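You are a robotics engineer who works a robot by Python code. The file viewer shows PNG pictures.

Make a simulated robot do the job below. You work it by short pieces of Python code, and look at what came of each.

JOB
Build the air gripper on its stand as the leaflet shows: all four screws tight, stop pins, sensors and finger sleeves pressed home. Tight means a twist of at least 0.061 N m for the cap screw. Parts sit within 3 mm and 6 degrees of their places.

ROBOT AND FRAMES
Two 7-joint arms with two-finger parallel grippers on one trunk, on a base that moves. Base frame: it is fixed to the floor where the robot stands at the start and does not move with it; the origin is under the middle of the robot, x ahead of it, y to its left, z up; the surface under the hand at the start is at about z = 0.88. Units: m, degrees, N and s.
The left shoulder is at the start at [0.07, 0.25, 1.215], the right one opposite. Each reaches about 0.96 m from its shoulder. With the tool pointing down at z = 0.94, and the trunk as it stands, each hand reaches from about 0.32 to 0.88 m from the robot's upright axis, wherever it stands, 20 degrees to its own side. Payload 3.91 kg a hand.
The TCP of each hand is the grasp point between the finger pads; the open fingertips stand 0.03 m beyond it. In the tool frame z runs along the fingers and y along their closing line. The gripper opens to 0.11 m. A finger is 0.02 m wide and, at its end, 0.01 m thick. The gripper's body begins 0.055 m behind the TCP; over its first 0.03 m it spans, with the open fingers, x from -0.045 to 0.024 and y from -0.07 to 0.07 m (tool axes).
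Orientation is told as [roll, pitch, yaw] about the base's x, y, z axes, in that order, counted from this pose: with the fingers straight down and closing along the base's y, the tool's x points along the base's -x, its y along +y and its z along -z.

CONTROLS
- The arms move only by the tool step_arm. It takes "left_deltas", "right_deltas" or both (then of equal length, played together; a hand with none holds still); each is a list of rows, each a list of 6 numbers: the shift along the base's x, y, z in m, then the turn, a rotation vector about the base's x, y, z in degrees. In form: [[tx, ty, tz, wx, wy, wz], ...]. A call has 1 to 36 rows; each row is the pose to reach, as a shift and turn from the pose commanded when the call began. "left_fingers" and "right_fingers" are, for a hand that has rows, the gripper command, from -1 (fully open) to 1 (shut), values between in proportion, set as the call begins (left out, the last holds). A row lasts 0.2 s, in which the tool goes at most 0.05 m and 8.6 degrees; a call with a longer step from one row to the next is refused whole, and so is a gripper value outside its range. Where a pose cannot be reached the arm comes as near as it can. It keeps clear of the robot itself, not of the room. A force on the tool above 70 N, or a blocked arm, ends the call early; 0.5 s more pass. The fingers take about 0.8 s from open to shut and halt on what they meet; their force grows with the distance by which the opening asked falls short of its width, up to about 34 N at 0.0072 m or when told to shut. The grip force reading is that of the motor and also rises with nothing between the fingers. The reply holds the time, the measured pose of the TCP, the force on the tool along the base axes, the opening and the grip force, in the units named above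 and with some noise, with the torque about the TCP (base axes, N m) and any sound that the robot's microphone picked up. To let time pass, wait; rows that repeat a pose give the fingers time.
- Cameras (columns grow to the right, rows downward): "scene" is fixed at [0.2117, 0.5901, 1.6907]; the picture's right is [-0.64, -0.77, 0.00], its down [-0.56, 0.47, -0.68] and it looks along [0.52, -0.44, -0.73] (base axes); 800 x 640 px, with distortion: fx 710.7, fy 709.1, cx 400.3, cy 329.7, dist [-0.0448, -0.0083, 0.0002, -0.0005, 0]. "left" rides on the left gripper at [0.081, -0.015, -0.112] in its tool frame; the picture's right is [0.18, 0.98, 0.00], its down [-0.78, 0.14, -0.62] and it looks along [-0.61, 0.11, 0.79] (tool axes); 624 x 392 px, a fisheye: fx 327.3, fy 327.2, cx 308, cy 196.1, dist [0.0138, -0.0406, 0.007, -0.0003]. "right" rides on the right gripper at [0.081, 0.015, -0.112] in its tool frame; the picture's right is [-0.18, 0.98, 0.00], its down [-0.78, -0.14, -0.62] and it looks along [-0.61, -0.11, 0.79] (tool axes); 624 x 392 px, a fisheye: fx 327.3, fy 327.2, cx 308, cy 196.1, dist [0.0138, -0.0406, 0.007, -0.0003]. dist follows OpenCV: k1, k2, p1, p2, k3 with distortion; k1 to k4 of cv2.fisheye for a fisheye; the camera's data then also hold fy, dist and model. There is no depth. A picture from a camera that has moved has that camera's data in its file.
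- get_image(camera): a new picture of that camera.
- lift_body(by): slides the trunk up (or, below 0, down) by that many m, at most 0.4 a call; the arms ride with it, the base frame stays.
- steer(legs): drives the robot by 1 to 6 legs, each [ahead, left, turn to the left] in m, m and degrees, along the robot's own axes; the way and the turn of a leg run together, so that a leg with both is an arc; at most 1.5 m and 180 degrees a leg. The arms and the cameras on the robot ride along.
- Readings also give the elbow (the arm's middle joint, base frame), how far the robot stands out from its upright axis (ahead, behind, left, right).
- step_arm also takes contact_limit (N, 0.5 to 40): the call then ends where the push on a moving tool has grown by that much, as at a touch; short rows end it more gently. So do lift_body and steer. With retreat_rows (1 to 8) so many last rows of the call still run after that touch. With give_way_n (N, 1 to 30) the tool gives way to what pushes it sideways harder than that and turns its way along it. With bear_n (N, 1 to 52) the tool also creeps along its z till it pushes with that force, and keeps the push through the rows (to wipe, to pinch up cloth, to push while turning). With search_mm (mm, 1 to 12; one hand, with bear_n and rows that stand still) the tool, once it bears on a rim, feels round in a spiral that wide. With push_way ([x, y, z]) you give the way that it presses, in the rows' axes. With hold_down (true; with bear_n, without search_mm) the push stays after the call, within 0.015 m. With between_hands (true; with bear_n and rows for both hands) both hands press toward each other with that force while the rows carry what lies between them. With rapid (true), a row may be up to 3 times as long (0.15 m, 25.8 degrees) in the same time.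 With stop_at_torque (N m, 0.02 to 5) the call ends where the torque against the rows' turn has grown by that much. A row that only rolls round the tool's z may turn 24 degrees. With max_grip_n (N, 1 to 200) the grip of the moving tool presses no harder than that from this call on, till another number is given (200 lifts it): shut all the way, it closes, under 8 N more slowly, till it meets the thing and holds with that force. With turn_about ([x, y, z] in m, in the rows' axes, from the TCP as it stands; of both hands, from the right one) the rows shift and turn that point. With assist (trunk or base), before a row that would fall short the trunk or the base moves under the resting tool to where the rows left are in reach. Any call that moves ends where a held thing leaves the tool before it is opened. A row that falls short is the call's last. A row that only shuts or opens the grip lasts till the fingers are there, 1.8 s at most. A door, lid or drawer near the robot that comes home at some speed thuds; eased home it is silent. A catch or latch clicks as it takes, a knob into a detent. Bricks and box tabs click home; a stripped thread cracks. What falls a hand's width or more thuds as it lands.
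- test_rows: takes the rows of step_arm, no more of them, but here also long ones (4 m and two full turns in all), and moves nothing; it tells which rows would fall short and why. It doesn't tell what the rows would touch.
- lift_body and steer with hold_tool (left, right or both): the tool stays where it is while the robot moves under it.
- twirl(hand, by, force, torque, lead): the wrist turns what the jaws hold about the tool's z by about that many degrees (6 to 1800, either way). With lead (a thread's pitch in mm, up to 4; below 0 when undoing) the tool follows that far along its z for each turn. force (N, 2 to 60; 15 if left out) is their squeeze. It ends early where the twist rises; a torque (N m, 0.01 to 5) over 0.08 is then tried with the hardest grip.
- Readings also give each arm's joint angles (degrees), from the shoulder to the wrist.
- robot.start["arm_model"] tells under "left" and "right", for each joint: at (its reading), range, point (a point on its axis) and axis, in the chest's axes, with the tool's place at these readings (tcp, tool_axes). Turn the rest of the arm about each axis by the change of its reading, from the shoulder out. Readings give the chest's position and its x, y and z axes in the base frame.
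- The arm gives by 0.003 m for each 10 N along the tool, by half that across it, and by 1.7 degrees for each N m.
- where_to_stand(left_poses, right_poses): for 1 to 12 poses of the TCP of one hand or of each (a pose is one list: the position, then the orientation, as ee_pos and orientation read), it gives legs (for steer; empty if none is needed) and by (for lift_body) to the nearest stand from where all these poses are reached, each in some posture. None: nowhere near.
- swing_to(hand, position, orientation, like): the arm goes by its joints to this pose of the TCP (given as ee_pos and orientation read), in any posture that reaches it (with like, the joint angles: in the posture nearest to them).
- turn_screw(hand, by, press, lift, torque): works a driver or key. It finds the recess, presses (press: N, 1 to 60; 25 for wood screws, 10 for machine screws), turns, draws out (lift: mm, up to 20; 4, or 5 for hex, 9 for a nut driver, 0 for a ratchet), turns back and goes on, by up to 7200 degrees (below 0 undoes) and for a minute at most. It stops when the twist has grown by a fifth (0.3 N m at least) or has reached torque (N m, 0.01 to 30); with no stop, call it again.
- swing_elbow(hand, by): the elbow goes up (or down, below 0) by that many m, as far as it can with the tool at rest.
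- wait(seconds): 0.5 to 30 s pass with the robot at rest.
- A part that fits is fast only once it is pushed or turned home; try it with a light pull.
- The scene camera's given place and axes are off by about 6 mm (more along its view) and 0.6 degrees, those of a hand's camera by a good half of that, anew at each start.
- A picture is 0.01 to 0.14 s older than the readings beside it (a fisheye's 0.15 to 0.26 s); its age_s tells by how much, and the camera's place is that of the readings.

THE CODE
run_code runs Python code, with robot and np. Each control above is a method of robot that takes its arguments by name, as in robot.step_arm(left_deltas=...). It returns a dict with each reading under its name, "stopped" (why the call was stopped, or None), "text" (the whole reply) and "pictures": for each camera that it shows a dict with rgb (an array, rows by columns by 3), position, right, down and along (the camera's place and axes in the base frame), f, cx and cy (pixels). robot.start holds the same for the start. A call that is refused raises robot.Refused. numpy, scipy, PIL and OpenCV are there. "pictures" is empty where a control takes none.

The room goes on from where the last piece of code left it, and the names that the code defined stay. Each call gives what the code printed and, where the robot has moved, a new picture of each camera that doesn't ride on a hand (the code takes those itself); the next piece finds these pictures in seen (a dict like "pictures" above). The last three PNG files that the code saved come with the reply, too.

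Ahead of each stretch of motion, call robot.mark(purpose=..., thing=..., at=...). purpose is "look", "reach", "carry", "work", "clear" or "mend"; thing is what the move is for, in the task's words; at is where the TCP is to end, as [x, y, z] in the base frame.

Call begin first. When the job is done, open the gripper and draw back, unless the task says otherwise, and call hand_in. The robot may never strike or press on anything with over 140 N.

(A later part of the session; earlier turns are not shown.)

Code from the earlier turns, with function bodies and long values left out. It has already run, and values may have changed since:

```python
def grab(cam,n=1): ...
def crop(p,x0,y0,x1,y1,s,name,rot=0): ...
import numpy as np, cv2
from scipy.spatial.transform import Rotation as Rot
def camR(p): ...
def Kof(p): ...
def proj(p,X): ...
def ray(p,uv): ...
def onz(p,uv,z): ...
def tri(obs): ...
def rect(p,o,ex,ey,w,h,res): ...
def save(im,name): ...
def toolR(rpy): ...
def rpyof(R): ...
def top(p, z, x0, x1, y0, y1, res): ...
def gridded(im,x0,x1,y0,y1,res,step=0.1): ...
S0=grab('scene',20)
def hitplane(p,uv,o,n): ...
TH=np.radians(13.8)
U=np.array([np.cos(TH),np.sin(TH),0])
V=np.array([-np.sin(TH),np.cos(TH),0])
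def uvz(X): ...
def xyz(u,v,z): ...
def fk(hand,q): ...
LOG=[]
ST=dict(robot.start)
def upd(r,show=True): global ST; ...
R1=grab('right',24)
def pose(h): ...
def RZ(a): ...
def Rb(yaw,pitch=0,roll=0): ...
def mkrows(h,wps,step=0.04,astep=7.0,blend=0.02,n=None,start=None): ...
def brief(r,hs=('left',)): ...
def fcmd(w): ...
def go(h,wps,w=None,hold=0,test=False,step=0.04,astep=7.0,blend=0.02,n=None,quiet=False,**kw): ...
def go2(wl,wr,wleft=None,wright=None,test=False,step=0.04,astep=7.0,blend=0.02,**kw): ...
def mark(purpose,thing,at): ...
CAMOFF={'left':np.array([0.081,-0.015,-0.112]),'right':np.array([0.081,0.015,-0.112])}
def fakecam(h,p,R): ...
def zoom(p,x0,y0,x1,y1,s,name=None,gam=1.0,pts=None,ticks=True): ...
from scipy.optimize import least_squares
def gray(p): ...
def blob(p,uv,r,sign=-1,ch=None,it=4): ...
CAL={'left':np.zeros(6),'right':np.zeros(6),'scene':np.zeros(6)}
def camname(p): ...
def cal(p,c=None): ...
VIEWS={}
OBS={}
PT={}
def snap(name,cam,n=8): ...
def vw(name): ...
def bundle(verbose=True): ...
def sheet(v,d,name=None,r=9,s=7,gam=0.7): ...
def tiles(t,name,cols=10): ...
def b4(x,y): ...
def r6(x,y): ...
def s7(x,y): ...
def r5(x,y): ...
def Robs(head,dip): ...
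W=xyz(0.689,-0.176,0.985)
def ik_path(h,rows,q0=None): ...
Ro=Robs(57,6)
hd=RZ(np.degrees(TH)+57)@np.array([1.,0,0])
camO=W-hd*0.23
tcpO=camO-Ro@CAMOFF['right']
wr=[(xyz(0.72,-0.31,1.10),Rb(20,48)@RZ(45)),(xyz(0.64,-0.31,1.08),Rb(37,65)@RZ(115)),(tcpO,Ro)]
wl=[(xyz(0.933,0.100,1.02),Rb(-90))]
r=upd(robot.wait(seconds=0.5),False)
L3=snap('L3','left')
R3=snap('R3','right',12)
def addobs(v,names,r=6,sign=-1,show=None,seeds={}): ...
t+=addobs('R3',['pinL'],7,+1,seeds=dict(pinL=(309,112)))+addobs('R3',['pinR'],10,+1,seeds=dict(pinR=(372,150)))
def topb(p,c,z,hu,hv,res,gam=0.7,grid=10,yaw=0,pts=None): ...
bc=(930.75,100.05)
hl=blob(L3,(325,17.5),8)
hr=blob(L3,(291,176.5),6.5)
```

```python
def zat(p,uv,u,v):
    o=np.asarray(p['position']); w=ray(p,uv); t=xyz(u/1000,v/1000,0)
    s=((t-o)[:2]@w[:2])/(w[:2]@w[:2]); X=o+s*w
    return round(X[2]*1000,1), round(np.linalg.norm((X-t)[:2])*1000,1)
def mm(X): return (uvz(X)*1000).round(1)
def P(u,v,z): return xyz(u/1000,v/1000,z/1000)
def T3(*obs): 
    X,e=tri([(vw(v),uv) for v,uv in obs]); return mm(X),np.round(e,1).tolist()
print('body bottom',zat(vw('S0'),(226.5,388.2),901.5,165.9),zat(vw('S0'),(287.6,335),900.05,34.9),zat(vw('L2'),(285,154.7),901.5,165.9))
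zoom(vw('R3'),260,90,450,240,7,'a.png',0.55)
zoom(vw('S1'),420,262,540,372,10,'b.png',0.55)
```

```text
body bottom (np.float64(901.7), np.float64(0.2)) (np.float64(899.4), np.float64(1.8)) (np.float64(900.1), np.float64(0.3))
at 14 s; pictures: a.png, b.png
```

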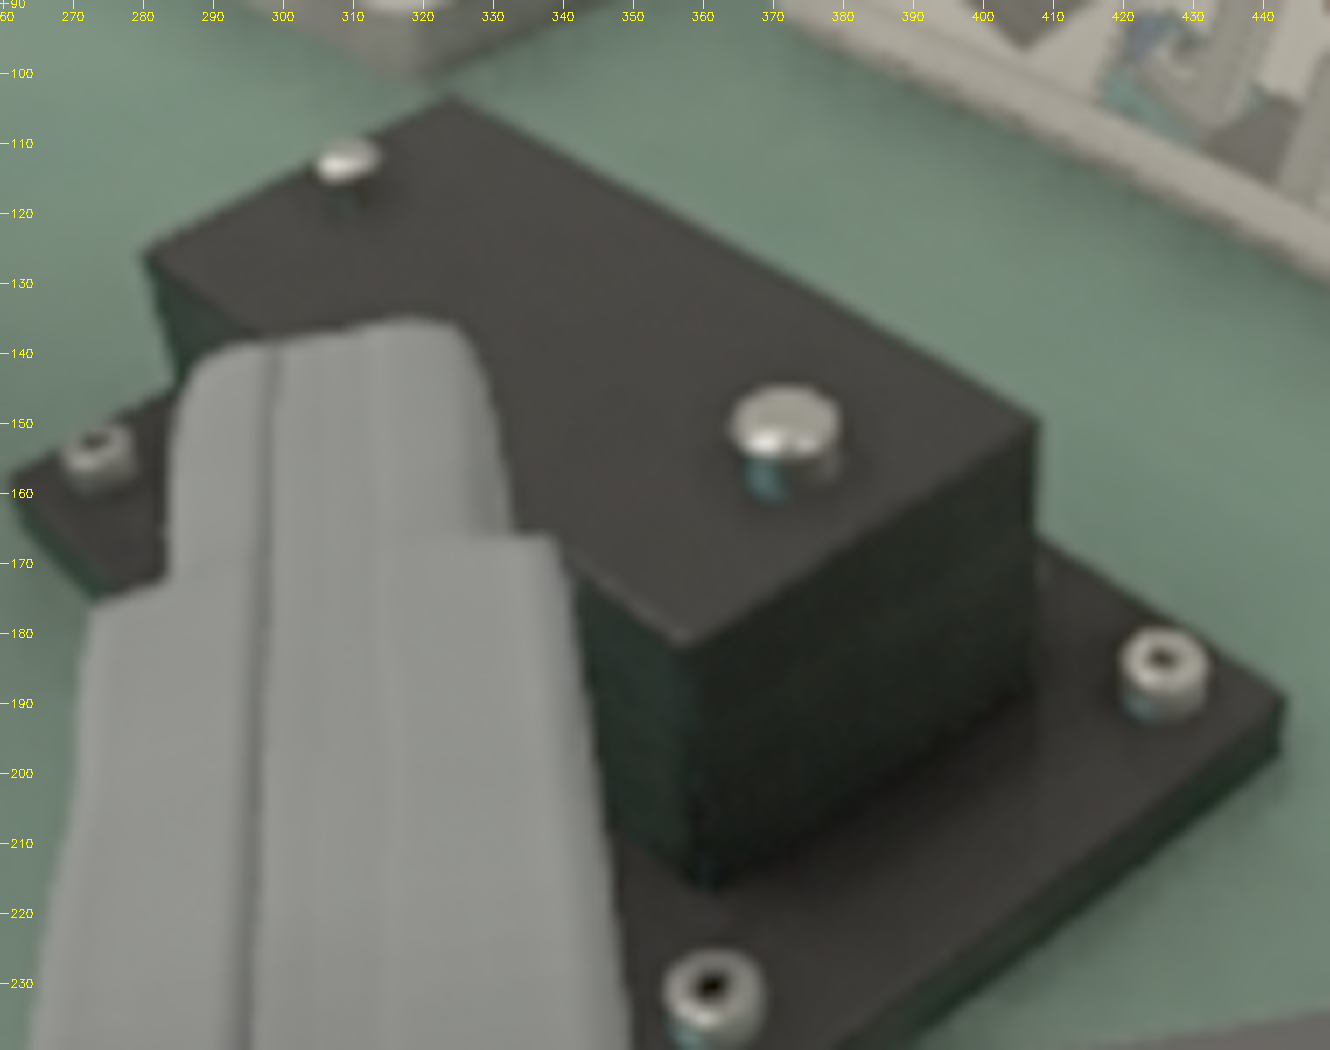

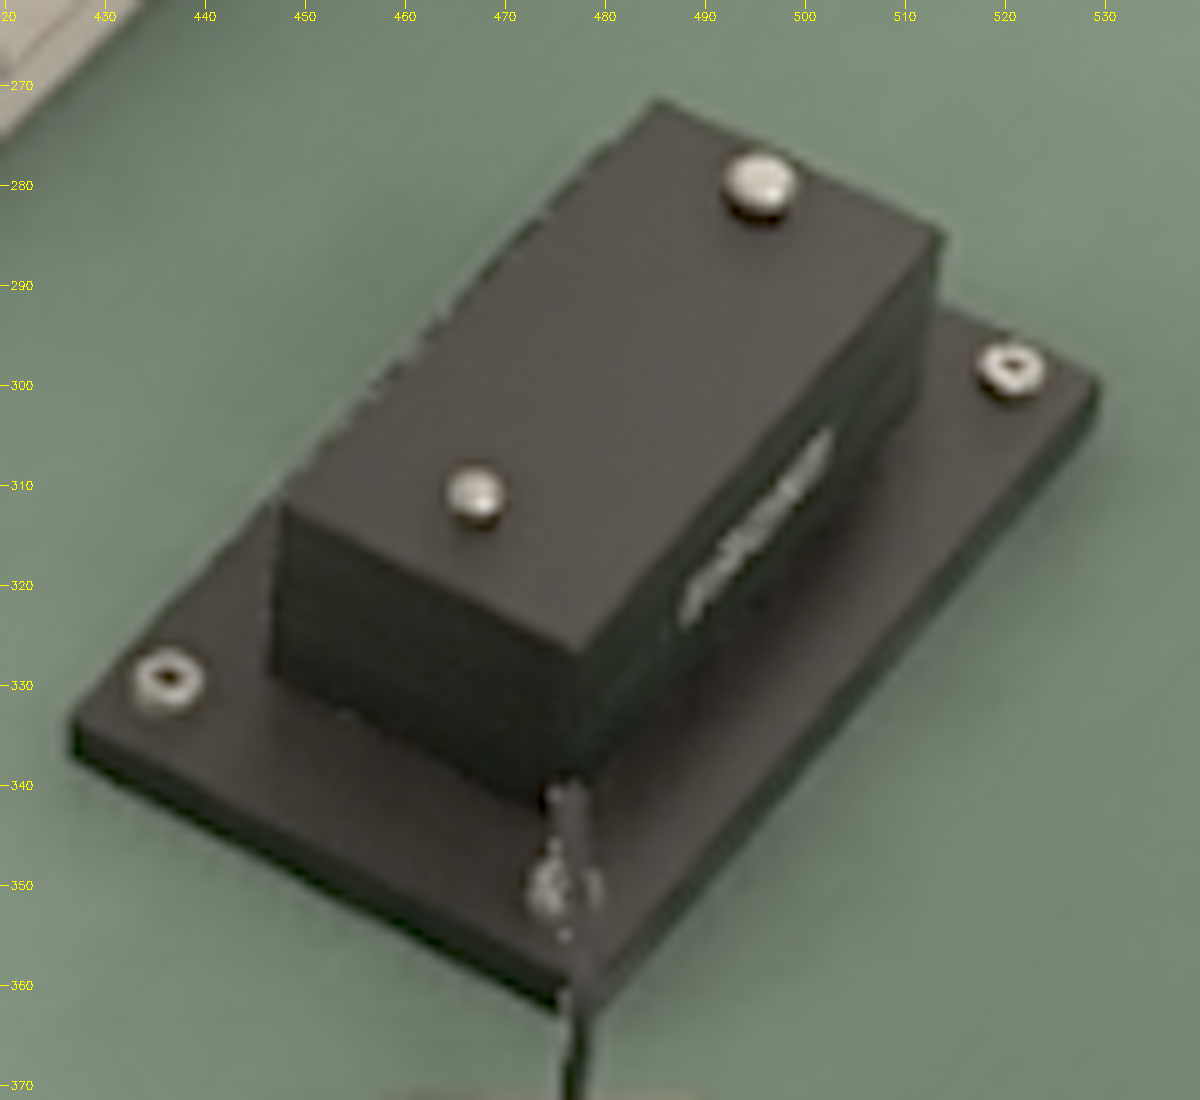

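```python
for n,a,b in (('BL',(324,102.8),(447.7,311)),('FL',(279.5,125.5),(477.3,326.6)),('FR',(357,182),(514,284.7)),('BR',(408.3,149.6),(485.3,271.1))):
    print(n,T3(('R3',a),('S1',b)))
tg=P(930.75,100.05,948)
mark('reach','gripper body',tg)
r=go('left',[(tg,Rb(-90.62))],step=0.03)
print(mm(tg))
L4=snap('L4','left',4)
zoom(L4,100,0,524,300,3,'a.png',0.8)
```

```text
BL (array([ 713.7, -120.2,  934.1]), [[0.2, -0.2], [0.1, 0.1]])
FL (array([ 661.2, -120. ,  932.8]), [[0.1, -0.1], [0.1, 0.1]])
FR (array([ 661.9, -231.1,  932.2]), [[0.2, -0.2], [0.1, 0.1]])
BR (array([ 714.6, -231.3,  932.7]), [[0.1, -0.1], [0.0, 0.0]])
t=14.8 stopped=None
 left: uvz=[0.9311 0.1009 0.9472] rpy_b=[  0.2  -0.1 -90.6] F=[0.0, -0.6, 0.4] mean=None T=[-0.04, -0.01, 0.0] w=0.0852 g=0.1 q=[92.4, 39.6, -105.9, 71.7, 96.3, -76.5, -45.8]
  >> left joints allow a turn about the tool's z of: [120.0, -220.0]
[930.8 100.  948. ]
at 15 s; pictures: scene, a.png
```

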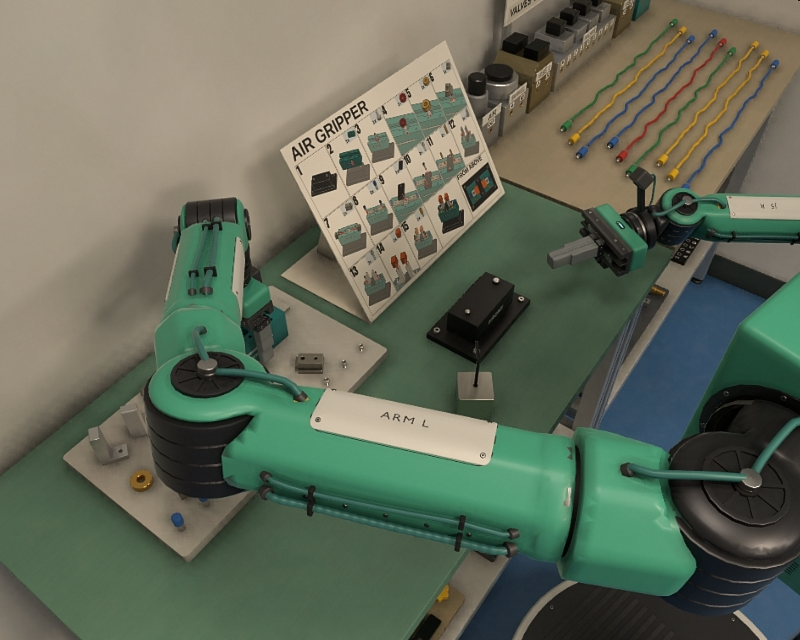

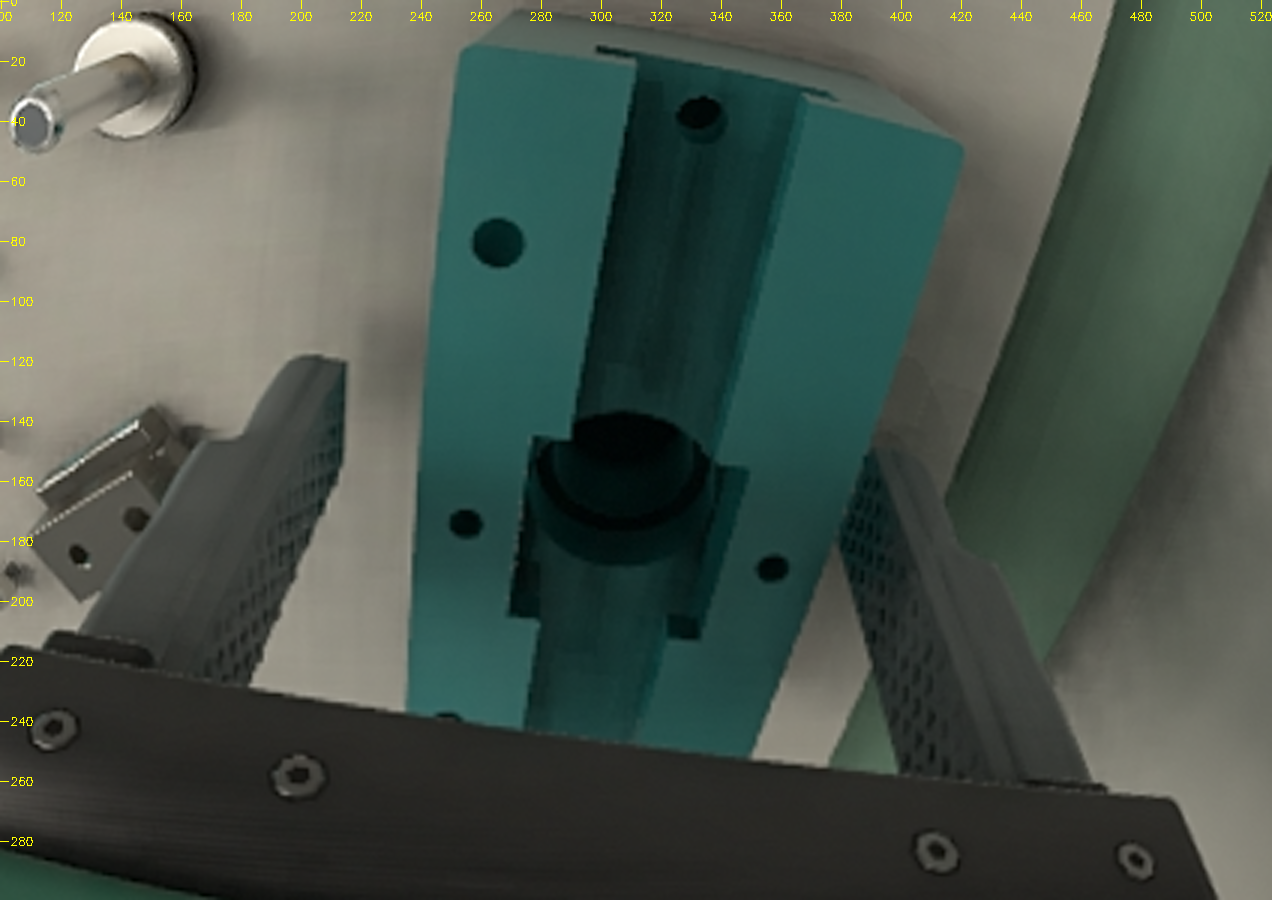

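```python
def grip(h,w=None,**kw):
    a={h+'_deltas':[[0,0,0,0,0,0]],h+'_fingers':1.0 if w is None else fcmd(w)}
    r=upd(robot.step_arm(**a,**kw),False); brief(r,(h,)); return r
def settle(s=0.5,hs=('left',)):
    r=upd(robot.wait(seconds=s),False); brief(r,hs); return r
r=grip('left')
L5=snap('L5','left',6)
def holes(v,d,sign=-1):
    return {n:blob(vw(v),uv,rr,sign) for n,(uv,rr) in d.items()}
h5=holes('L5',dict(bSL=((266,80),12),bCF=((255,174),8),bCB=((357,189),8)))
for n,uv in h5.items(): print(n,uv,mm(onz(L5,uv,0.9496)),mm(PT[n]))
zoom(L5,100,0,524,300,3,'a.png',0.8,pts=list(h5.values()))
```

```text
t=15.9 stopped=None
 left: uvz=[0.9315 0.1028 0.9483] rpy_b=[  0.1  -0.1 -90.6] F=[-0.7, 1.2, 2.3] mean=[0.69, 0.65, 0.34] T=[0.02, 0.14, -0.08] w=0.06 g=33.9 q=[92.3, 39.6, -105.8, 71.6, 96.3, -76.6, -45.9]
  >> left joints allow a turn about the tool's z of: [120.0, -220.0]
bSL [256.7669  82.4876] [905.9 144.9 949.6] [908.7 142.3 949.7]
bCF [246.7668 176.5324] [905.3 103.3 949.6] [908.3 100.3 949.6]
bCB [350.351  191.8615] [950.1 102.5 949.6] [953.2  99.8 949.6]
at 16 s; pictures: scene, a.png
```

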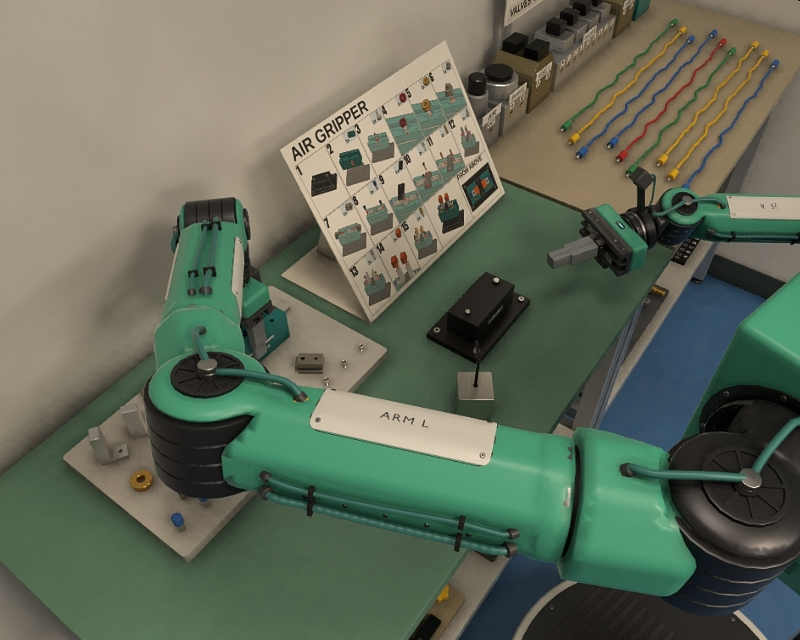

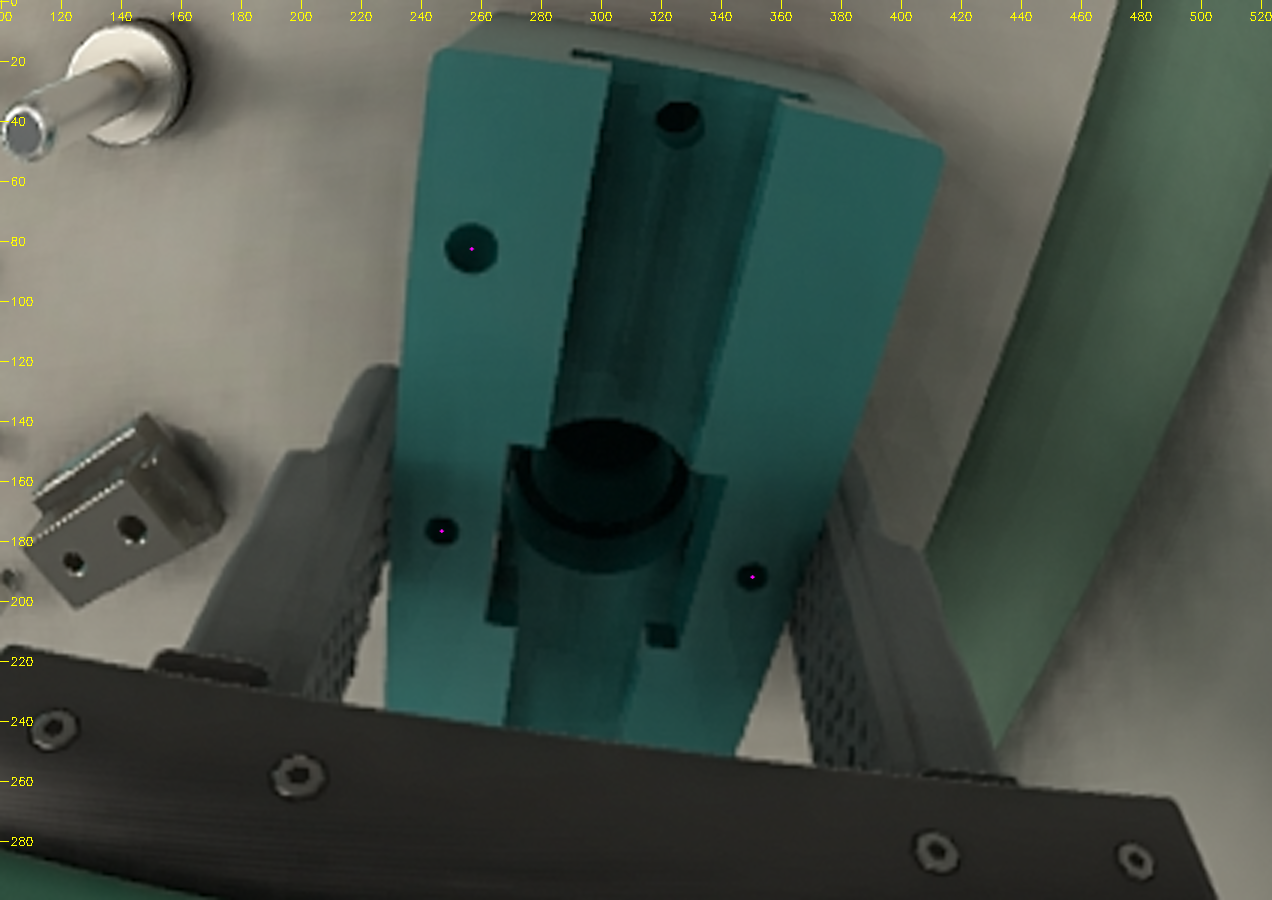

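```python
def chk(v):
    p=VIEWS[v]; t,R=p['tcp']
    print(v,'cam-tcp in tool',(R.T@(p['position']-t)*1000).round(2),'axes',(camR(p)@R).round(4).tolist(),p['age_s'])
for v in ('L3','L4','L5','R3'): chk(v)
for v,a,b in (('L4',(126,184),(145,172)),('L5',(124,187),(143,175))):
    print(v,mm(onz(vw(v),blob(vw(v),a,6.5),0.9183)),mm(onz(vw(v),blob(vw(v),b,7),0.9182)),mm(PT['j2s']),mm(PT['j2d']))
h4=holes('L4',dict(bSL=((266,80),12),bCF=((255,174),8),bCB=((357,189),8)))
for n,uv in h4.items(): print(n,uv,mm(onz(vw('L4'),uv,0.9496)),mm(PT[n]))
r=settle()
L6=snap('L6','left',6); chk('L6')
for n,uv in holes('L6',dict(bSL=((257,82),12),bCF=((247,176),8),bCB=((350,192),8))).items(): print(n,uv,mm(onz(L6,uv,0.9496)))
print(mm(onz(L6,blob(L6,(124,187),6.5),0.9183)))
```

```text
L3 cam-tcp in tool [  80.2   -15.8  -111.69] axes [[0.1761, 0.9844, 0.0004], [-0.7758, 0.1391, -0.6154], [-0.6059, 0.1081, 0.7882]] 0.198
L4 cam-tcp in tool [  82.41  -17.21 -111.7 ] axes [[0.1776, 0.9841, -0.0003], [-0.7745, 0.1396, -0.617], [-0.6071, 0.1098, 0.787]] 0.187
L5 cam-tcp in tool [  81.44  -15.89 -110.87] axes [[0.1749, 0.9846, -0.0002], [-0.7751, 0.1376, -0.6167], [-0.6072, 0.108, 0.7872]] 0.186
R3 cam-tcp in tool [  80.26   16.13 -111.05] axes [[-0.1773, 0.9842, 0.0014], [-0.7755, -0.1388, -0.6159], [-0.606, -0.1103, 0.7878]] 0.175
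L4 [825.6  62.6 918.3] [840.5  73.2 918.2] [825.   58.2 918.3] [840.4  69.  918.1]
L5 [825.   61.3 918.3] [840.4  71.9 918.2] [825.   58.2 918.3] [840.4  69.  918.1]
bSL [265.5702  80.5776] [907.5 145.2 949.6] [908.7 142.3 949.7]
bCF [254.8475 174.1658] [907.2 104.3 949.6] [908.3 100.3 949.6]
bCB [357.1612 189.1202] [951.2 103.8 949.6] [953.2  99.8 949.6]
t=16.4 stopped=None
 left: uvz=[0.9313 0.1027 0.9483] rpy_b=[  0.1  -0.1 -90.6] F=[0.3, 1.3, 0.8] mean=[0.61, 0.93, 0.72] T=[0.23, 0.25, 0.01] w=0.06 g=34.2 q=[92.3, 39.6, -105.8, 71.5, 96.3, -76.6, -45.9]
L6 cam-tcp in tool [  81.29  -15.72 -110.97] axes [[0.1744, 0.9847, 0.0005], [-0.7756, 0.1376, -0.616], [-0.6066, 0.107, 0.7877]] 0.196
bSL [256.8242  82.4266] [905.8 144.8 949.6]
bCF [246.7529 176.3977] [905.1 103.2 949.6]
bCB [350.2975 191.9606] [949.9 102.3 949.6]
[825.1  61.1 918.3]
at 16 s; pictures: scene
```

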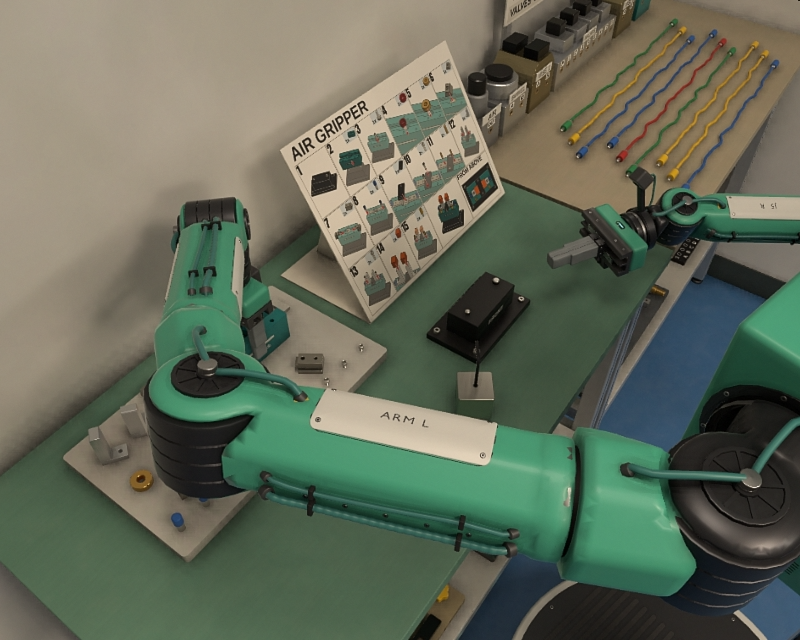

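```python
a=np.hstack([zoom(vw('L1'),160,105,205,170,11,gam=0.7),zoom(vw('L1'),392,142,437,207,11,gam=0.7)])
b=np.hstack([zoom(vw('L3'),185,105,230,170,11,gam=0.7),zoom(vw('L3'),370,140,415,205,11,gam=0.7)])
save(a,'a.png'); save(b,'b.png')
c=np.hstack([zoom(vw('R0'),175,150,220,215,11,gam=0.7),zoom(vw('R0'),408,112,453,177,11,gam=0.7)]); save(c,'c.png')
for v in ('L0','L1','L2'):
    p=VIEWS[v]; print(v,p['position'])
```

```text
L0 [0.2843 0.3956 1.3493]
L1 [0.4498 0.397  1.3494]
L2 [0.6647 0.3634 1.1831]
at 16 s; pictures: a.png, b.png, c.png
```

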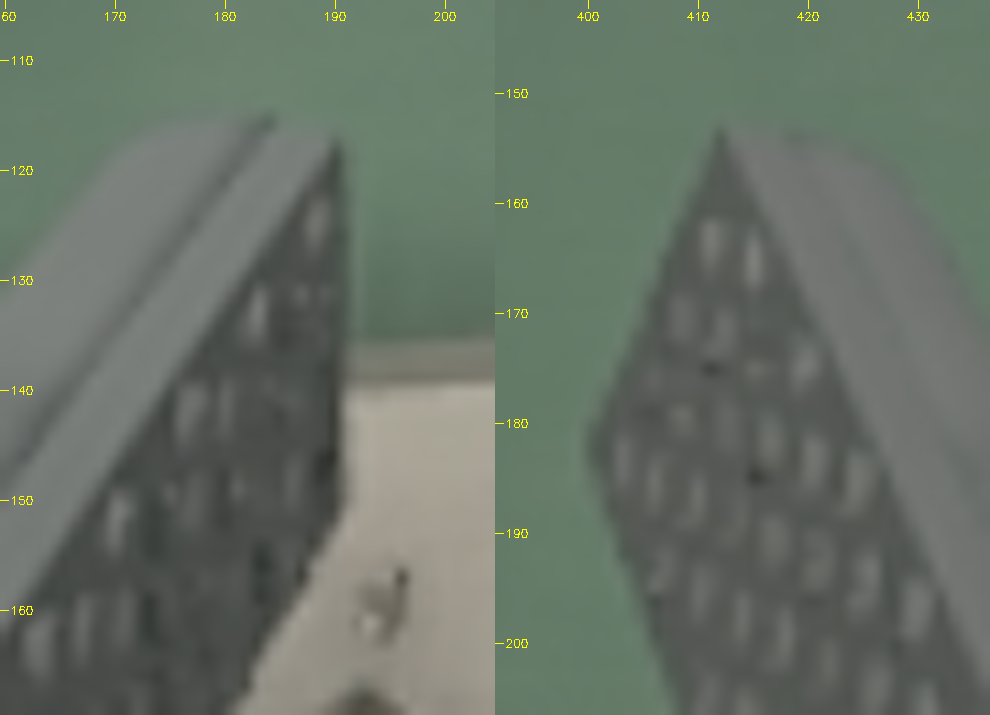

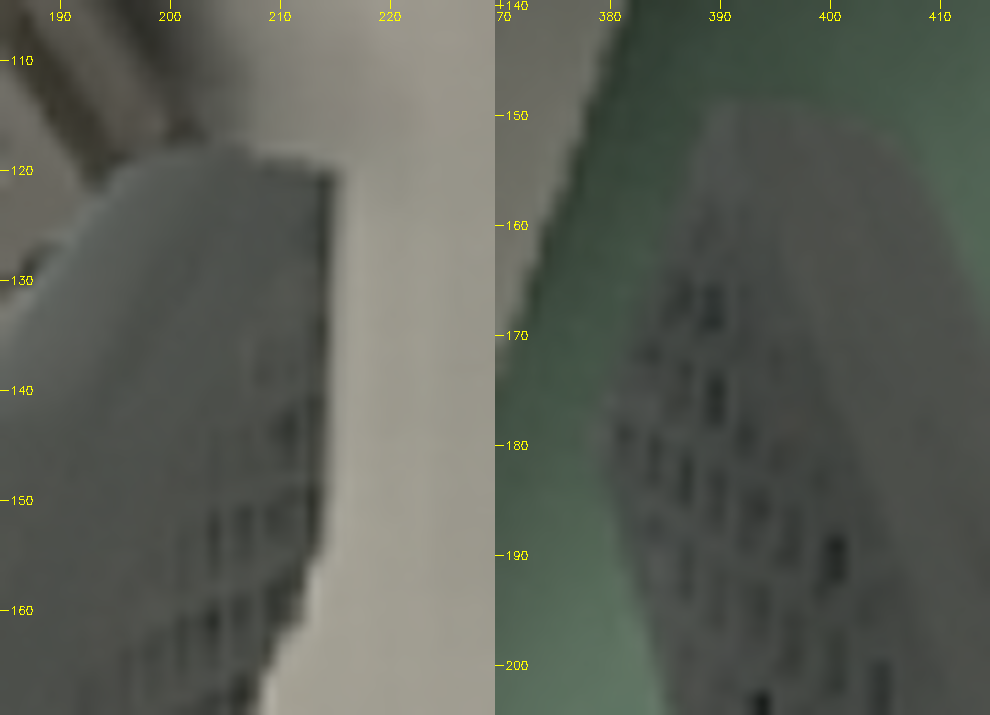

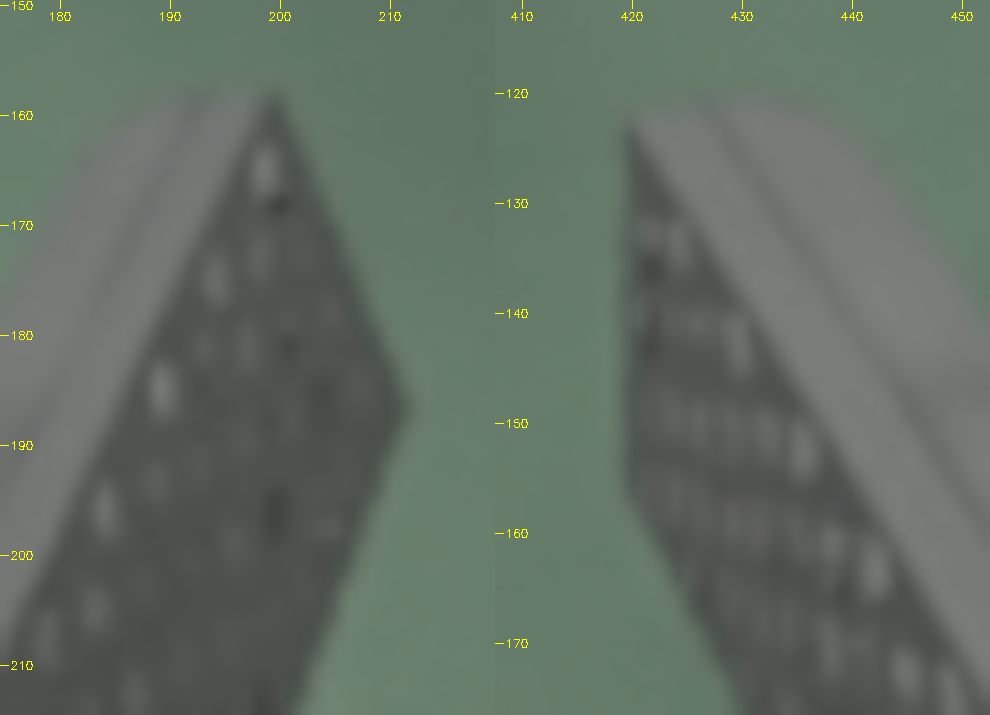

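```python
lib4=r'''
def _o(M):
    A,_,B=np.linalg.svd(np.array(M,float)); return A@B
NOM={'left':(np.array([0.081,-0.0147,-0.112]),_o([[0.1765,0.9843,0],[-0.7755,0.139,-0.616],[-0.6063,0.1087,0.7878]])),
     'right':(np.array([0.081,0.0147,-0.112]),_o([[-0.1765,0.9843,0],[-0.7755,-0.139,-0.616],[-0.6063,-0.1087,0.7878]]))}
ADJ={}
def rawpose(p):
    o,M=NOM[p['cam']]; R=camR(p).T@M; t=np.asarray(p['position'])-R@o
    if 'tcp' in p and not p.get('notcp'): t=(t+p['tcp'][0])/2
    return t,R
def mount(c,C=None):
    o,M=NOM[c]; C=CAL[c] if C is None else C
    return o+C[:3], Rot.from_rotvec(C[3:]).as_matrix()@M
def camat(p,t,R,C=None):
    o,M=mount(p['cam'],C); q=dict(p); q['position']=t+R@o; q['right'],q['down'],q['along']=M@R.T; q['T']=(t,R); return q
def vw(v,C=None,a=None):
    p=VIEWS[v]
    if p['cam']=='scene':
        q=cal(p,C); return q
    if 'rp' not in p: p['rp']=rawpose(p)
    t,R=p['rp']; a=ADJ.get(v,np.zeros(6)) if a is None else a
    return camat(p,t+a[:3],Rot.from_rotvec(a[3:]).as_matrix()@R,C)
def tv(v):
    "the same picture with its camera in the tool frame"
    return camat(VIEWS[v],np.zeros(3),np.eye(3))
def snap(name,cam,n=6):
    p=grab(cam,n); p['cam']=cam
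    if cam!='scene': p['tcp']=pose(cam); p['w']=ST[cam+'_width']
    VIEWS[name]=p; ADJ.pop(name,None); return vw(name)
TIPS=[]; GEO=np.array([0.01,0.03,0.0]); WT={}
def bundle(verbose=True):
    global GEO
    names=[n for n in OBS if len(OBS[n])>=2]
    for n in names:
        if n not in PT: PT[n]=tri([(vw(v),uv) for v,uv in OBS[n].items()])[0]
    cams=['left','right','scene']; sig={'left':(.003,.005),'right':(.003,.005),'scene':(.008,.008)}
    byv={}
    for i,n in enumerate(names):
        for v,uv in OBS[n].items(): byv.setdefault(v,[]).append((i,uv,WT.get((n,v),WT.get(n,0.15))))
    hv=[v for v in byv if VIEWS[v]['cam']!='scene']; k0=21+6*len(hv)
    arr={v:([i for i,_,_ in l],np.array([uv for _,uv,_ in l]),np.array([[w] for _,_,w in l])) for v,l in byv.items()}
    def res(x,split=False):
        C={c:x[6*i:6*i+6] for i,c in enumerate(cams)}; g=x[18:21]; A={v:x[21+6*i:27+6*i] for i,v in enumerate(hv)}; X=x[k0:].reshape(-1,3); o={}; out=[]
        for v,(ii,uv,w) in arr.items():
            o[v]=proj(vw(v,C[VIEWS[v]['cam']],A.get(v)),X[ii])-uv; out.append((o[v]/w).ravel())
        e=[]
        for v,w,l in TIPS:
            p=VIEWS[v]; q=camat(p,np.zeros(3),np.eye(3),C[p['cam']])
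            e.append(proj(q,np.array([[sx*g[0],sy*(w/2+g[2]),g[1]] for sx,sy,_ in l]))-np.array([uv for _,_,uv in l]))
        o['tips']=np.vstack(e); out.append(o['tips'].ravel()/0.35)
        if split: return o
        out+=[np.r_[C[c][:3]/sig[c][0],C[c][3:]/sig[c][1]] for c in cams]
        out+=[np.r_[a[:3]/0.0008,a[3:]/0.0012] for a in A.values()]
        out.append((g-[0.01,0.03,0])/[0.0007,0.0004,0.0002])
        return np.concatenate(out)
    x0=np.r_[np.concatenate([CAL[c] for c in cams]),GEO,np.concatenate([ADJ.get(v,np.zeros(6)) for v in hv]),np.concatenate([PT[n] for n in names])]
    s=least_squares(res,x0,loss='soft_l1',f_scale=2.0,x_scale=0.001,max_nfev=30)
    for i,c in enumerate(cams): CAL[c]=s.x[6*i:6*i+6].copy()
    GEO=s.x[18:21].copy()
    for i,v in enumerate(hv): ADJ[v]=s.x[21+6*i:27+6*i].copy()
    for i,n in enumerate(names): PT[n]=s.x[k0+3*i:k0+3+3*i].copy()
    sd=np.sqrt(np.diag(np.linalg.pinv(s.jac.T@s.jac)))
    if verbose:
        for i,c in enumerate(cams): print(c,(CAL[c][:3]*1000).round(2),np.degrees(CAL[c][3:]).round(3),'sd',(sd[6*i:6*i+3]*1000).round(2),np.degrees(sd[6*i+3:6*i+6]).round(3))
        print('geo',(GEO*1000).round(2))
        for v,e in res(s.x,True).items():
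            bad=[(names[i],e[k].round(1).tolist()) for k,(i,_,_) in enumerate(byv.get(v,[])) if np.abs(e[k]).max()>0.6]
            print(v,len(e),'rms',np.sqrt((e**2).mean()).round(2),(uvz(ADJ[v][:3])*1000).round(1) if v in ADJ else '',np.degrees(uvz(ADJ[v][3:])).round(2) if v in ADJ else '',bad)
        if verbose is True:
            for i,n in enumerate(names): print(n,(uvz(PT[n])*1000).round(1),(sd[k0+3*i:k0+3+3*i]*1000).round(1),len(OBS[n]))
'''
open('lib4.py','w').write(lib4); exec(lib4)
CAL['left'][:]=0; CAL['right'][:]=0
def rd(i,h): return np.array(LOG[i][h+'_ee_pos']),toolR(LOG[i][h+'_orientation'])
VIEWS['L0']['tcp']=(np.array(robot.start['left_ee_pos']),None); VIEWS['R0']['tcp']=(np.array(robot.start['right_ee_pos']),None)
VIEWS['L1']['tcp']=rd(4,'left'); VIEWS['R1']['tcp']=rd(4,'right'); VIEWS['L2']['tcp']=rd(5,'left'); VIEWS['R2']['tcp']=rd(5,'right')
print(LOG[4]['time'],LOG[5]['time'])
TIPS+=[('L1',0.1098,[(1,-1,(190.7,116.7)),(-1,-1,(190.8,151.2)),(1,1,(411.8,153.0)),(-1,1,(399.6,182.2))]),
 ('L3',0.0852,[(1,-1,(215.2,120.0)),(-1,-1,(213.9,154.7)),(1,1,(388.8,148.6)),(-1,1,(378.6,179.3))]),
 ('R0',0.1101,[(1,-1,(199.6,157.6)),(-1,-1,(211.8,186.7)),(1,1,(419.3,122.0)),(-1,1,(419.2,156.2))])]
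OBS['j2s']['L6']=blob(L6,(124,187),6.5); OBS['j2d']['L6']=blob(L6,(143,175),7)
for n in ('pinL','pinR','boltBL','boltFR','boltFL','boltBR'): WT[n]=0.4
WT['j2s']=WT['j2d']=0.25
bundle()
hb=holes('L6',dict(bSL=((257,82),12),bCF=((247,176),8),bCB=((350,192),8)))
for z in (-2,-1,0,1,2): print(z,[(onz(tv('L6'),uv,z/1000)*1000).round(2) for uv in hb.values()])
```

```text
4.3 7.0
left [-0.71  3.83  3.29] [ 0.354 -0.067  0.282] sd [0.46 0.36 0.71] [0.131 0.111 0.067]
right [ 1.12 -0.5   3.19] [ 0.217  0.062 -0.121] sd [0.5  0.39 0.72] [0.142 0.12  0.074]
scene [  5.41   0.85 -10.73] [ 0.145 -0.179 -0.171] sd [2.62 3.88 2.12] [0.211 0.148 0.095]
geo [ 9.6  29.55  0.23]
L2 10 rms 0.06 [ 0.5 -0.5 -0.1] [ 0.   -0.01 -0.02] []
S0 10 rms 0.04   []
R1 13 rms 0.13 [-0.5  0.5  0. ] [-0.    0.02 -0.  ] []
L3 6 rms 0.05 [-0.3  1.1 -0. ] [-0.   -0.01  0.02] []
L6 2 rms 0.03 [-0.  -0.5  0.5] [-0.    0.01  0.01] []
S1 4 rms 0.06   []
R0 5 rms 0.25 [ 0.6  0.6 -0.1] [ 0.01 -0.01  0.01] []
L1 5 rms 0.21 [ 0.1 -0.4  0.2] [-0.02 -0.01 -0.01] []
R3 5 rms 0.33 [-0.3 -0.7 -0.6] [-0.02  0.02  0.  ] []
tips 12 rms 0.31   []
bSR [910.8  58.9 944.6] [0.5 0.5 0.8] 4
bCF [911.2 100.8 944.7] [0.5 0.5 0.8] 4
bSL [911.5 142.8 944.8] [0.5 0.6 0.9] 4
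bCB [956.  100.5 944.7] [0.6 0.6 0.9] 4
sen1 [794.9 154.1 916.5] [0.5 0.5 0.9] 3
sen2 [794.8 193.9 916.4] [0.6 0.6 1.1] 2
j2s [827.9  58.5 913.5] [0.5 0.5 0.8] 5
j2d [843.3  69.3 913.4] [0.5 0.5 0.8] 5
j1d [980.2 218.6 914.2] [0.9 0.7 1.2] 2
j1s [981.  237.4 913.5] [0.7 0.7 1.1] 3
pinL [ 690.2 -131.7  936.7] [0.6 0.6 0.9] 5
pinR [ 690.8 -216.   936.1] [0.7 0.6 0.9] 5
boltBL [ 726.6 -105.8  895.1] [0.7 0.6 1.1] 4
boltFR [ 654.8 -241.8  895.3] [0.7 0.7 1. ] 5
boltFL [ 654.1 -105.7  895.7] [0.7 0.7 1.1] 3
boltBR [ 726.3 -241.7  895.9] [0.9 0.7 1.1] 2
-2 [array([ 42.32, -21.75,  -2.  ]), array([  2.58, -21.83,  -2.  ]), array([ 2.49, 21.02, -2.  ])]
-1 [array([ 41.96, -21.85,  -1.  ]), array([  1.85, -21.93,  -1.  ]), array([ 1.76, 21.31, -1.  ])]
0 [array([ 41.61, -21.95,   0.  ]), array([  1.12, -22.04,   0.  ]), array([ 1.03, 21.61,  0.  ])]
1 [array([ 41.25, -22.05,   1.  ]), array([  0.4 , -22.14,   1.  ]), array([ 0.3 , 21.91,  1.  ])]
2 [array([ 40.89, -22.16,   2.  ]), array([ -0.33, -22.24,   2.  ]), array([-0.43, 22.21,  2.  ])]
at 16 s; pictures: none, as the robot has not moved
```

```python
print('key bend',T3(('R3',(188,82.5)),('R0',(435.5,81)),('S1',(477.8,361))))
print('key end',T3(('R3',(211,80.7)),('R0',(415.3,108.3))))
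print('key hole',T3(('R3',(201.5,123.3)),('R0',(419.7,63.8)),('S1',(475.2,385.2))))
SC=np.array([690.5,-173.8]); SY=0.33
tg=P(SC[0],SC[1]+1.0,998)
wp=[(P(931,102,1000),None),(P(800,70,1050),None),(P(705,-130,1050),Rb(-90+SY)),(P(SC[0],SC[1]+1,1025),None),(tg,None)]
mark('carry','gripper body',tg)
r=go('left',wp,step=0.035)
L7=snap('L7','left'); R7=snap('R7','right',10)
zoom(L7,100,0,524,300,3,'a.png',0.7); zoom(R7,220,0,480,240,5,'b.png',0.6)
```

```text
key bend (array([612.3, -28.6, 974.6]), [[-0.5, 0.7], [0.2, -0.1], [-0.4, -0.6]])
key end (array([631.6, -55.3, 975.2]), [[0.3, -0.3], [-0.1, -0.4]])
key hole (array([610.3, -27.7, 923.7]), [[0.2, -0.1], [0.0, -0.1], [0.1, 0.0]])
t=19.9 stopped=None
 left: uvz=[ 0.6901 -0.175   0.9975] rpy_b=[ -0.4  -0.1 -89.5] F=[-0.5, 0.0, -8.8] mean=None T=[-0.01, -0.02, 0.02] w=0.06 g=34.1 q=[97.1, 17.1, -102.5, 97.7, 95.6, -78.7, 3.5]
  >> left joints allow a turn about the tool's z of: [170.0, -170.0]
at 20 s; pictures: scene, a.png, b.png
```

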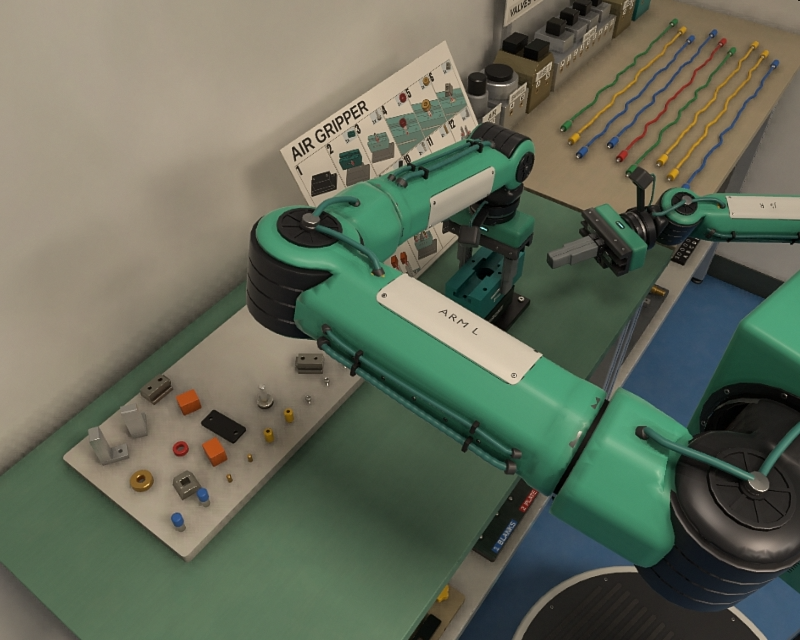

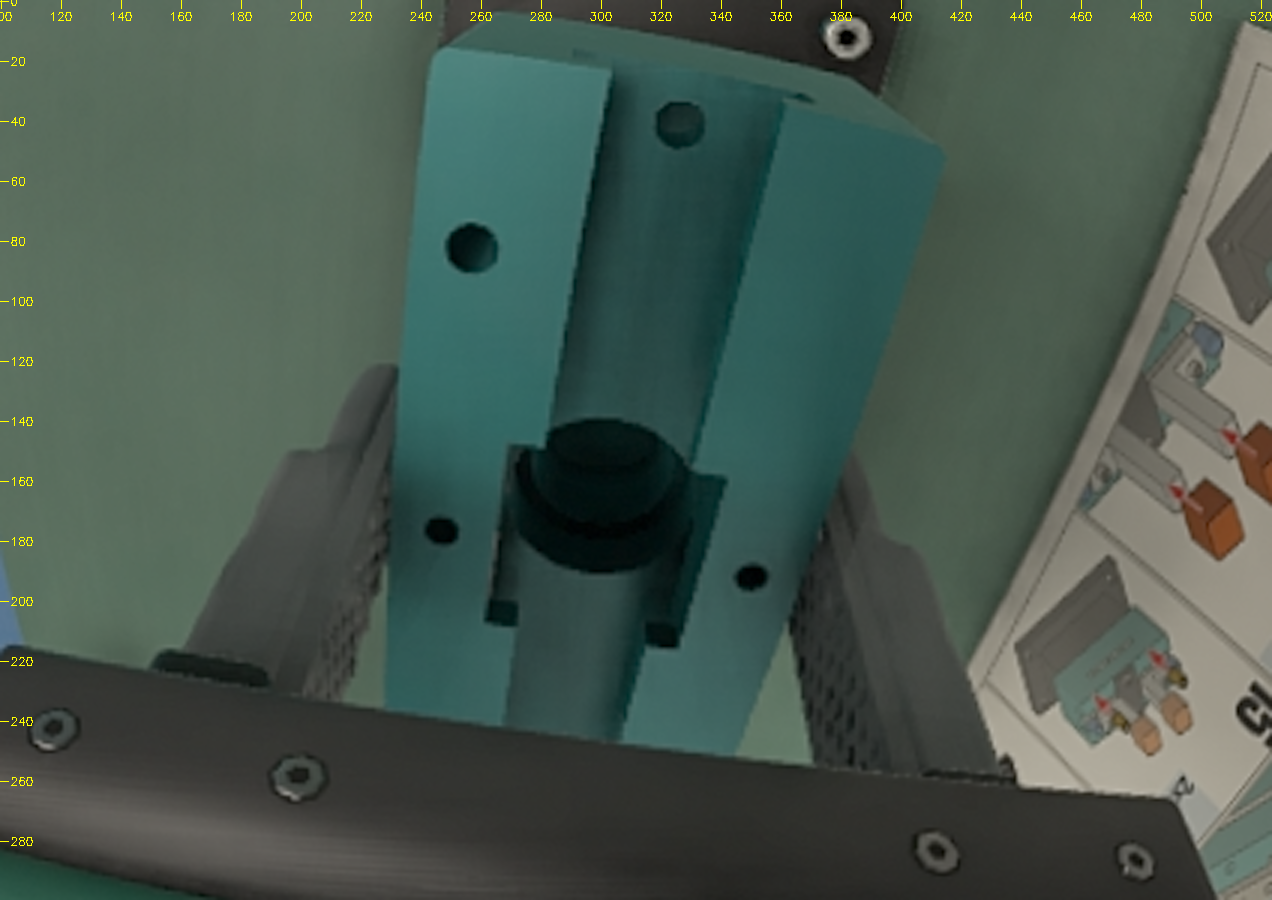

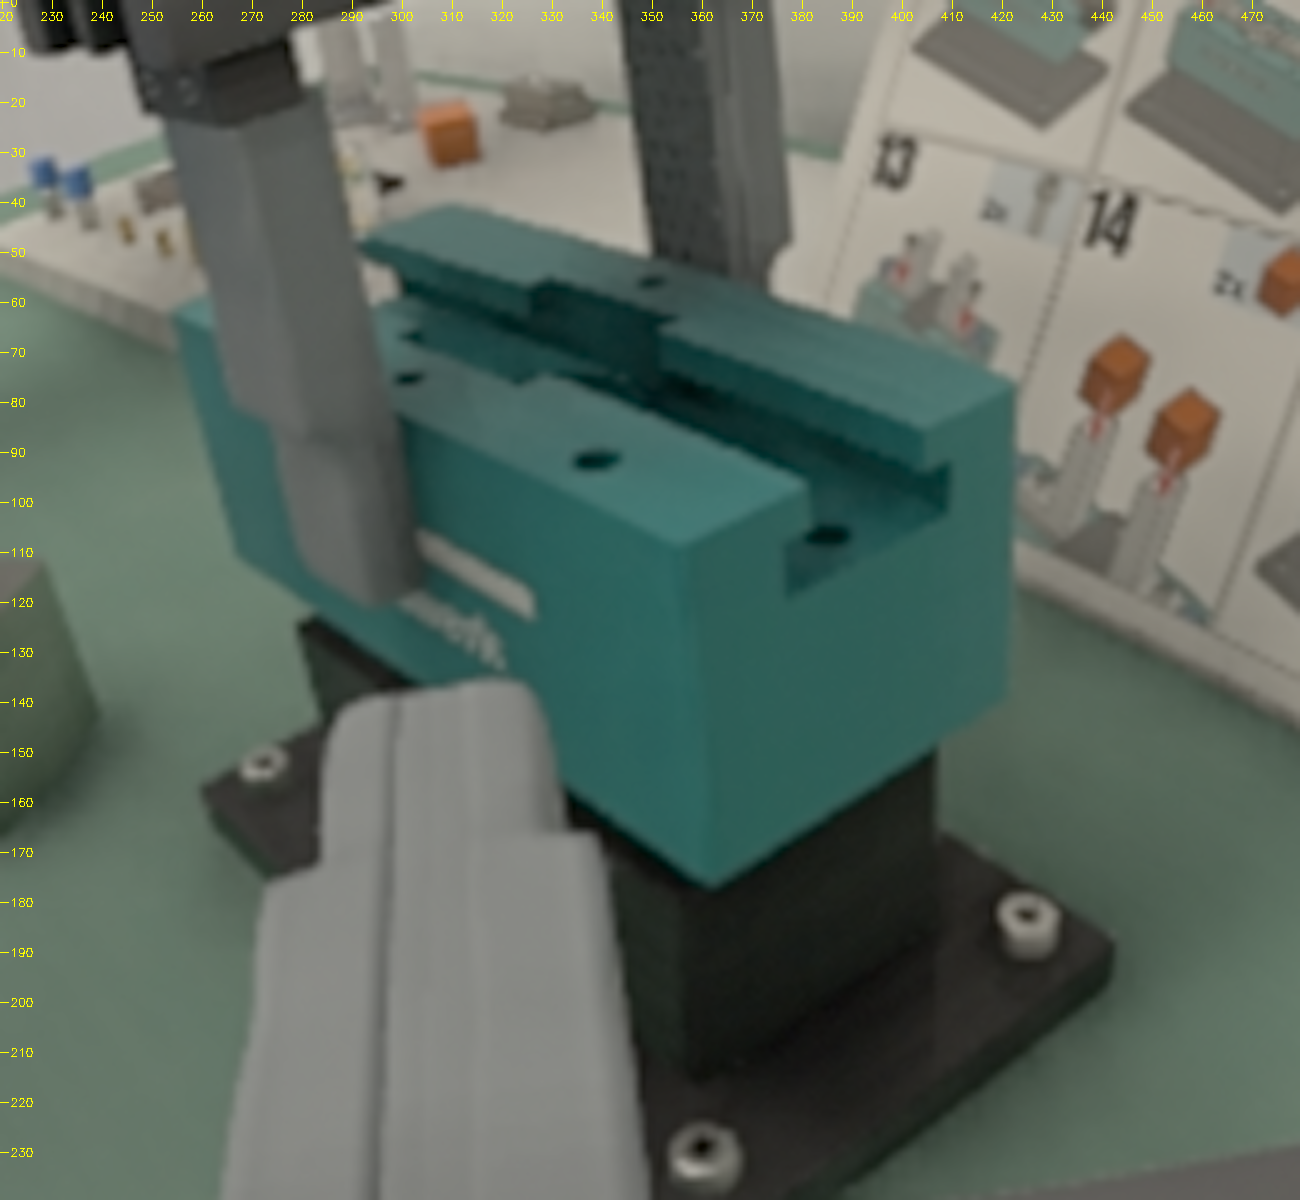

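```python
def localize(v,obs,pts=None,sp=0.0008,sr=0.0012,w=0.2,show=True):
    pts=PT if pts is None else pts
    X=np.array([pts[n] for n in obs]); uv=np.array(list(obs.values()))
    f=lambda a: np.r_[((proj(vw(v,None,a),X)-uv)/w).ravel(),a[:3]/sp,a[3:]/sr]
    s=least_squares(f,np.zeros(6),x_scale=0.001,loss='soft_l1',f_scale=2); ADJ[v]=s.x
    if show: print(v,'adj',mm(s.x[:3]),np.degrees(uvz(s.x[3:])).round(2),'res',dict(zip(obs,(proj(vw(v),X)-uv).round(2).tolist())),'tcp',mm(vw(v)['T'][0]))
    return vw(v)
o7={'boltBL':blob(L7,(381.5,12),4.5)}
print(proj(L7,PT['boltBL']),o7)
L7=localize('L7',o7)
oR={n:blob(R7,uv,3.5) for n,uv in dict(boltFR=(360,229),boltFL=(272,151.5),boltBR=(425,182.5)).items()}
R7=localize('R7',oR)
hb=holes('L7',dict(bSL=((257,82),12),bCF=((247,176),8),bCB=((350,192),8)))
print([(onz(tv('L7'),uv,0.003)*1000).round(2) for uv in hb.values()])
hr=holes('R7',dict(bSR=((339,91.5),7),bCF=((301,75),5),bCB=((350,56),4.5),stR=((385,106.5),6.5)))
for n in ('bCF','bCB'):
    X,e=tri([(L7,hb[n]),(R7,hr[n])]); print(n,mm(X),e)
zt=L7['T'][0][2]-0.003
for n,uv in hr.items(): print('R',n,mm(onz(R7,uv,zt-(0.0144 if n=='stR' else 0))))
for n,uv in hb.items(): print('L',n,mm(onz(L7,uv,zt)))
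print('corner',mm(onz(R7,(362,177.5),zt-0.049)),mm(onz(R7,(356,109),zt)),mm(onz(R7,(422.7,76),zt)),mm(onz(R7,(254.5,62.5),zt)))
```

```text
[382.9766  11.7373] {'boltBL': array([381.907,  12.199])}
L7 adj [0.5 0.5 0.1] [ 0.01 -0.01 -0.  ] res {'boltBL': [0.02, -0.01]} tcp [ 690.3 -174.2  997.2]
R7 adj [-1.8 -2.7  0.8] [0.12 0.04 0.03] res {'boltFR': [0.9, 0.13], 'boltFL': [-0.64, -1.67], 'boltBR': [-0.19, 0.26]} tcp [ 605.4 -276.6  992.7]
[array([ 40.58, -22.27,   3.  ]), array([ -1.12, -22.37,   3.  ]), array([-1.19, 22.43,  3.  ])]
bCF [ 667.7 -175.1  994.8] [array([-0.7, -0.5]), array([ 0.5, -0.2])]
bCB [ 712.6 -174.9  994.4] [array([-0., -0.]), array([ 0., -0.])]
R bSR [ 668.1 -216.8  994.2]
R bCF [ 667.9 -173.8  994.2]
R bCB [ 712.9 -174.5  994.2]
R stR [ 690.8 -233.5  979.8]
L bSL [ 667.5 -134.   994.2]
L bCF [ 667.9 -175.7  994.2]
L bCB [ 712.7 -175.1  994.2]
corner [ 658.9 -243.1  945.2] [ 660.8 -241.6  994.2] [ 719.7 -240.8  994.2] [ 660.3 -109.9  994.2]
at 20 s; pictures: none, as the robot has not moved
```

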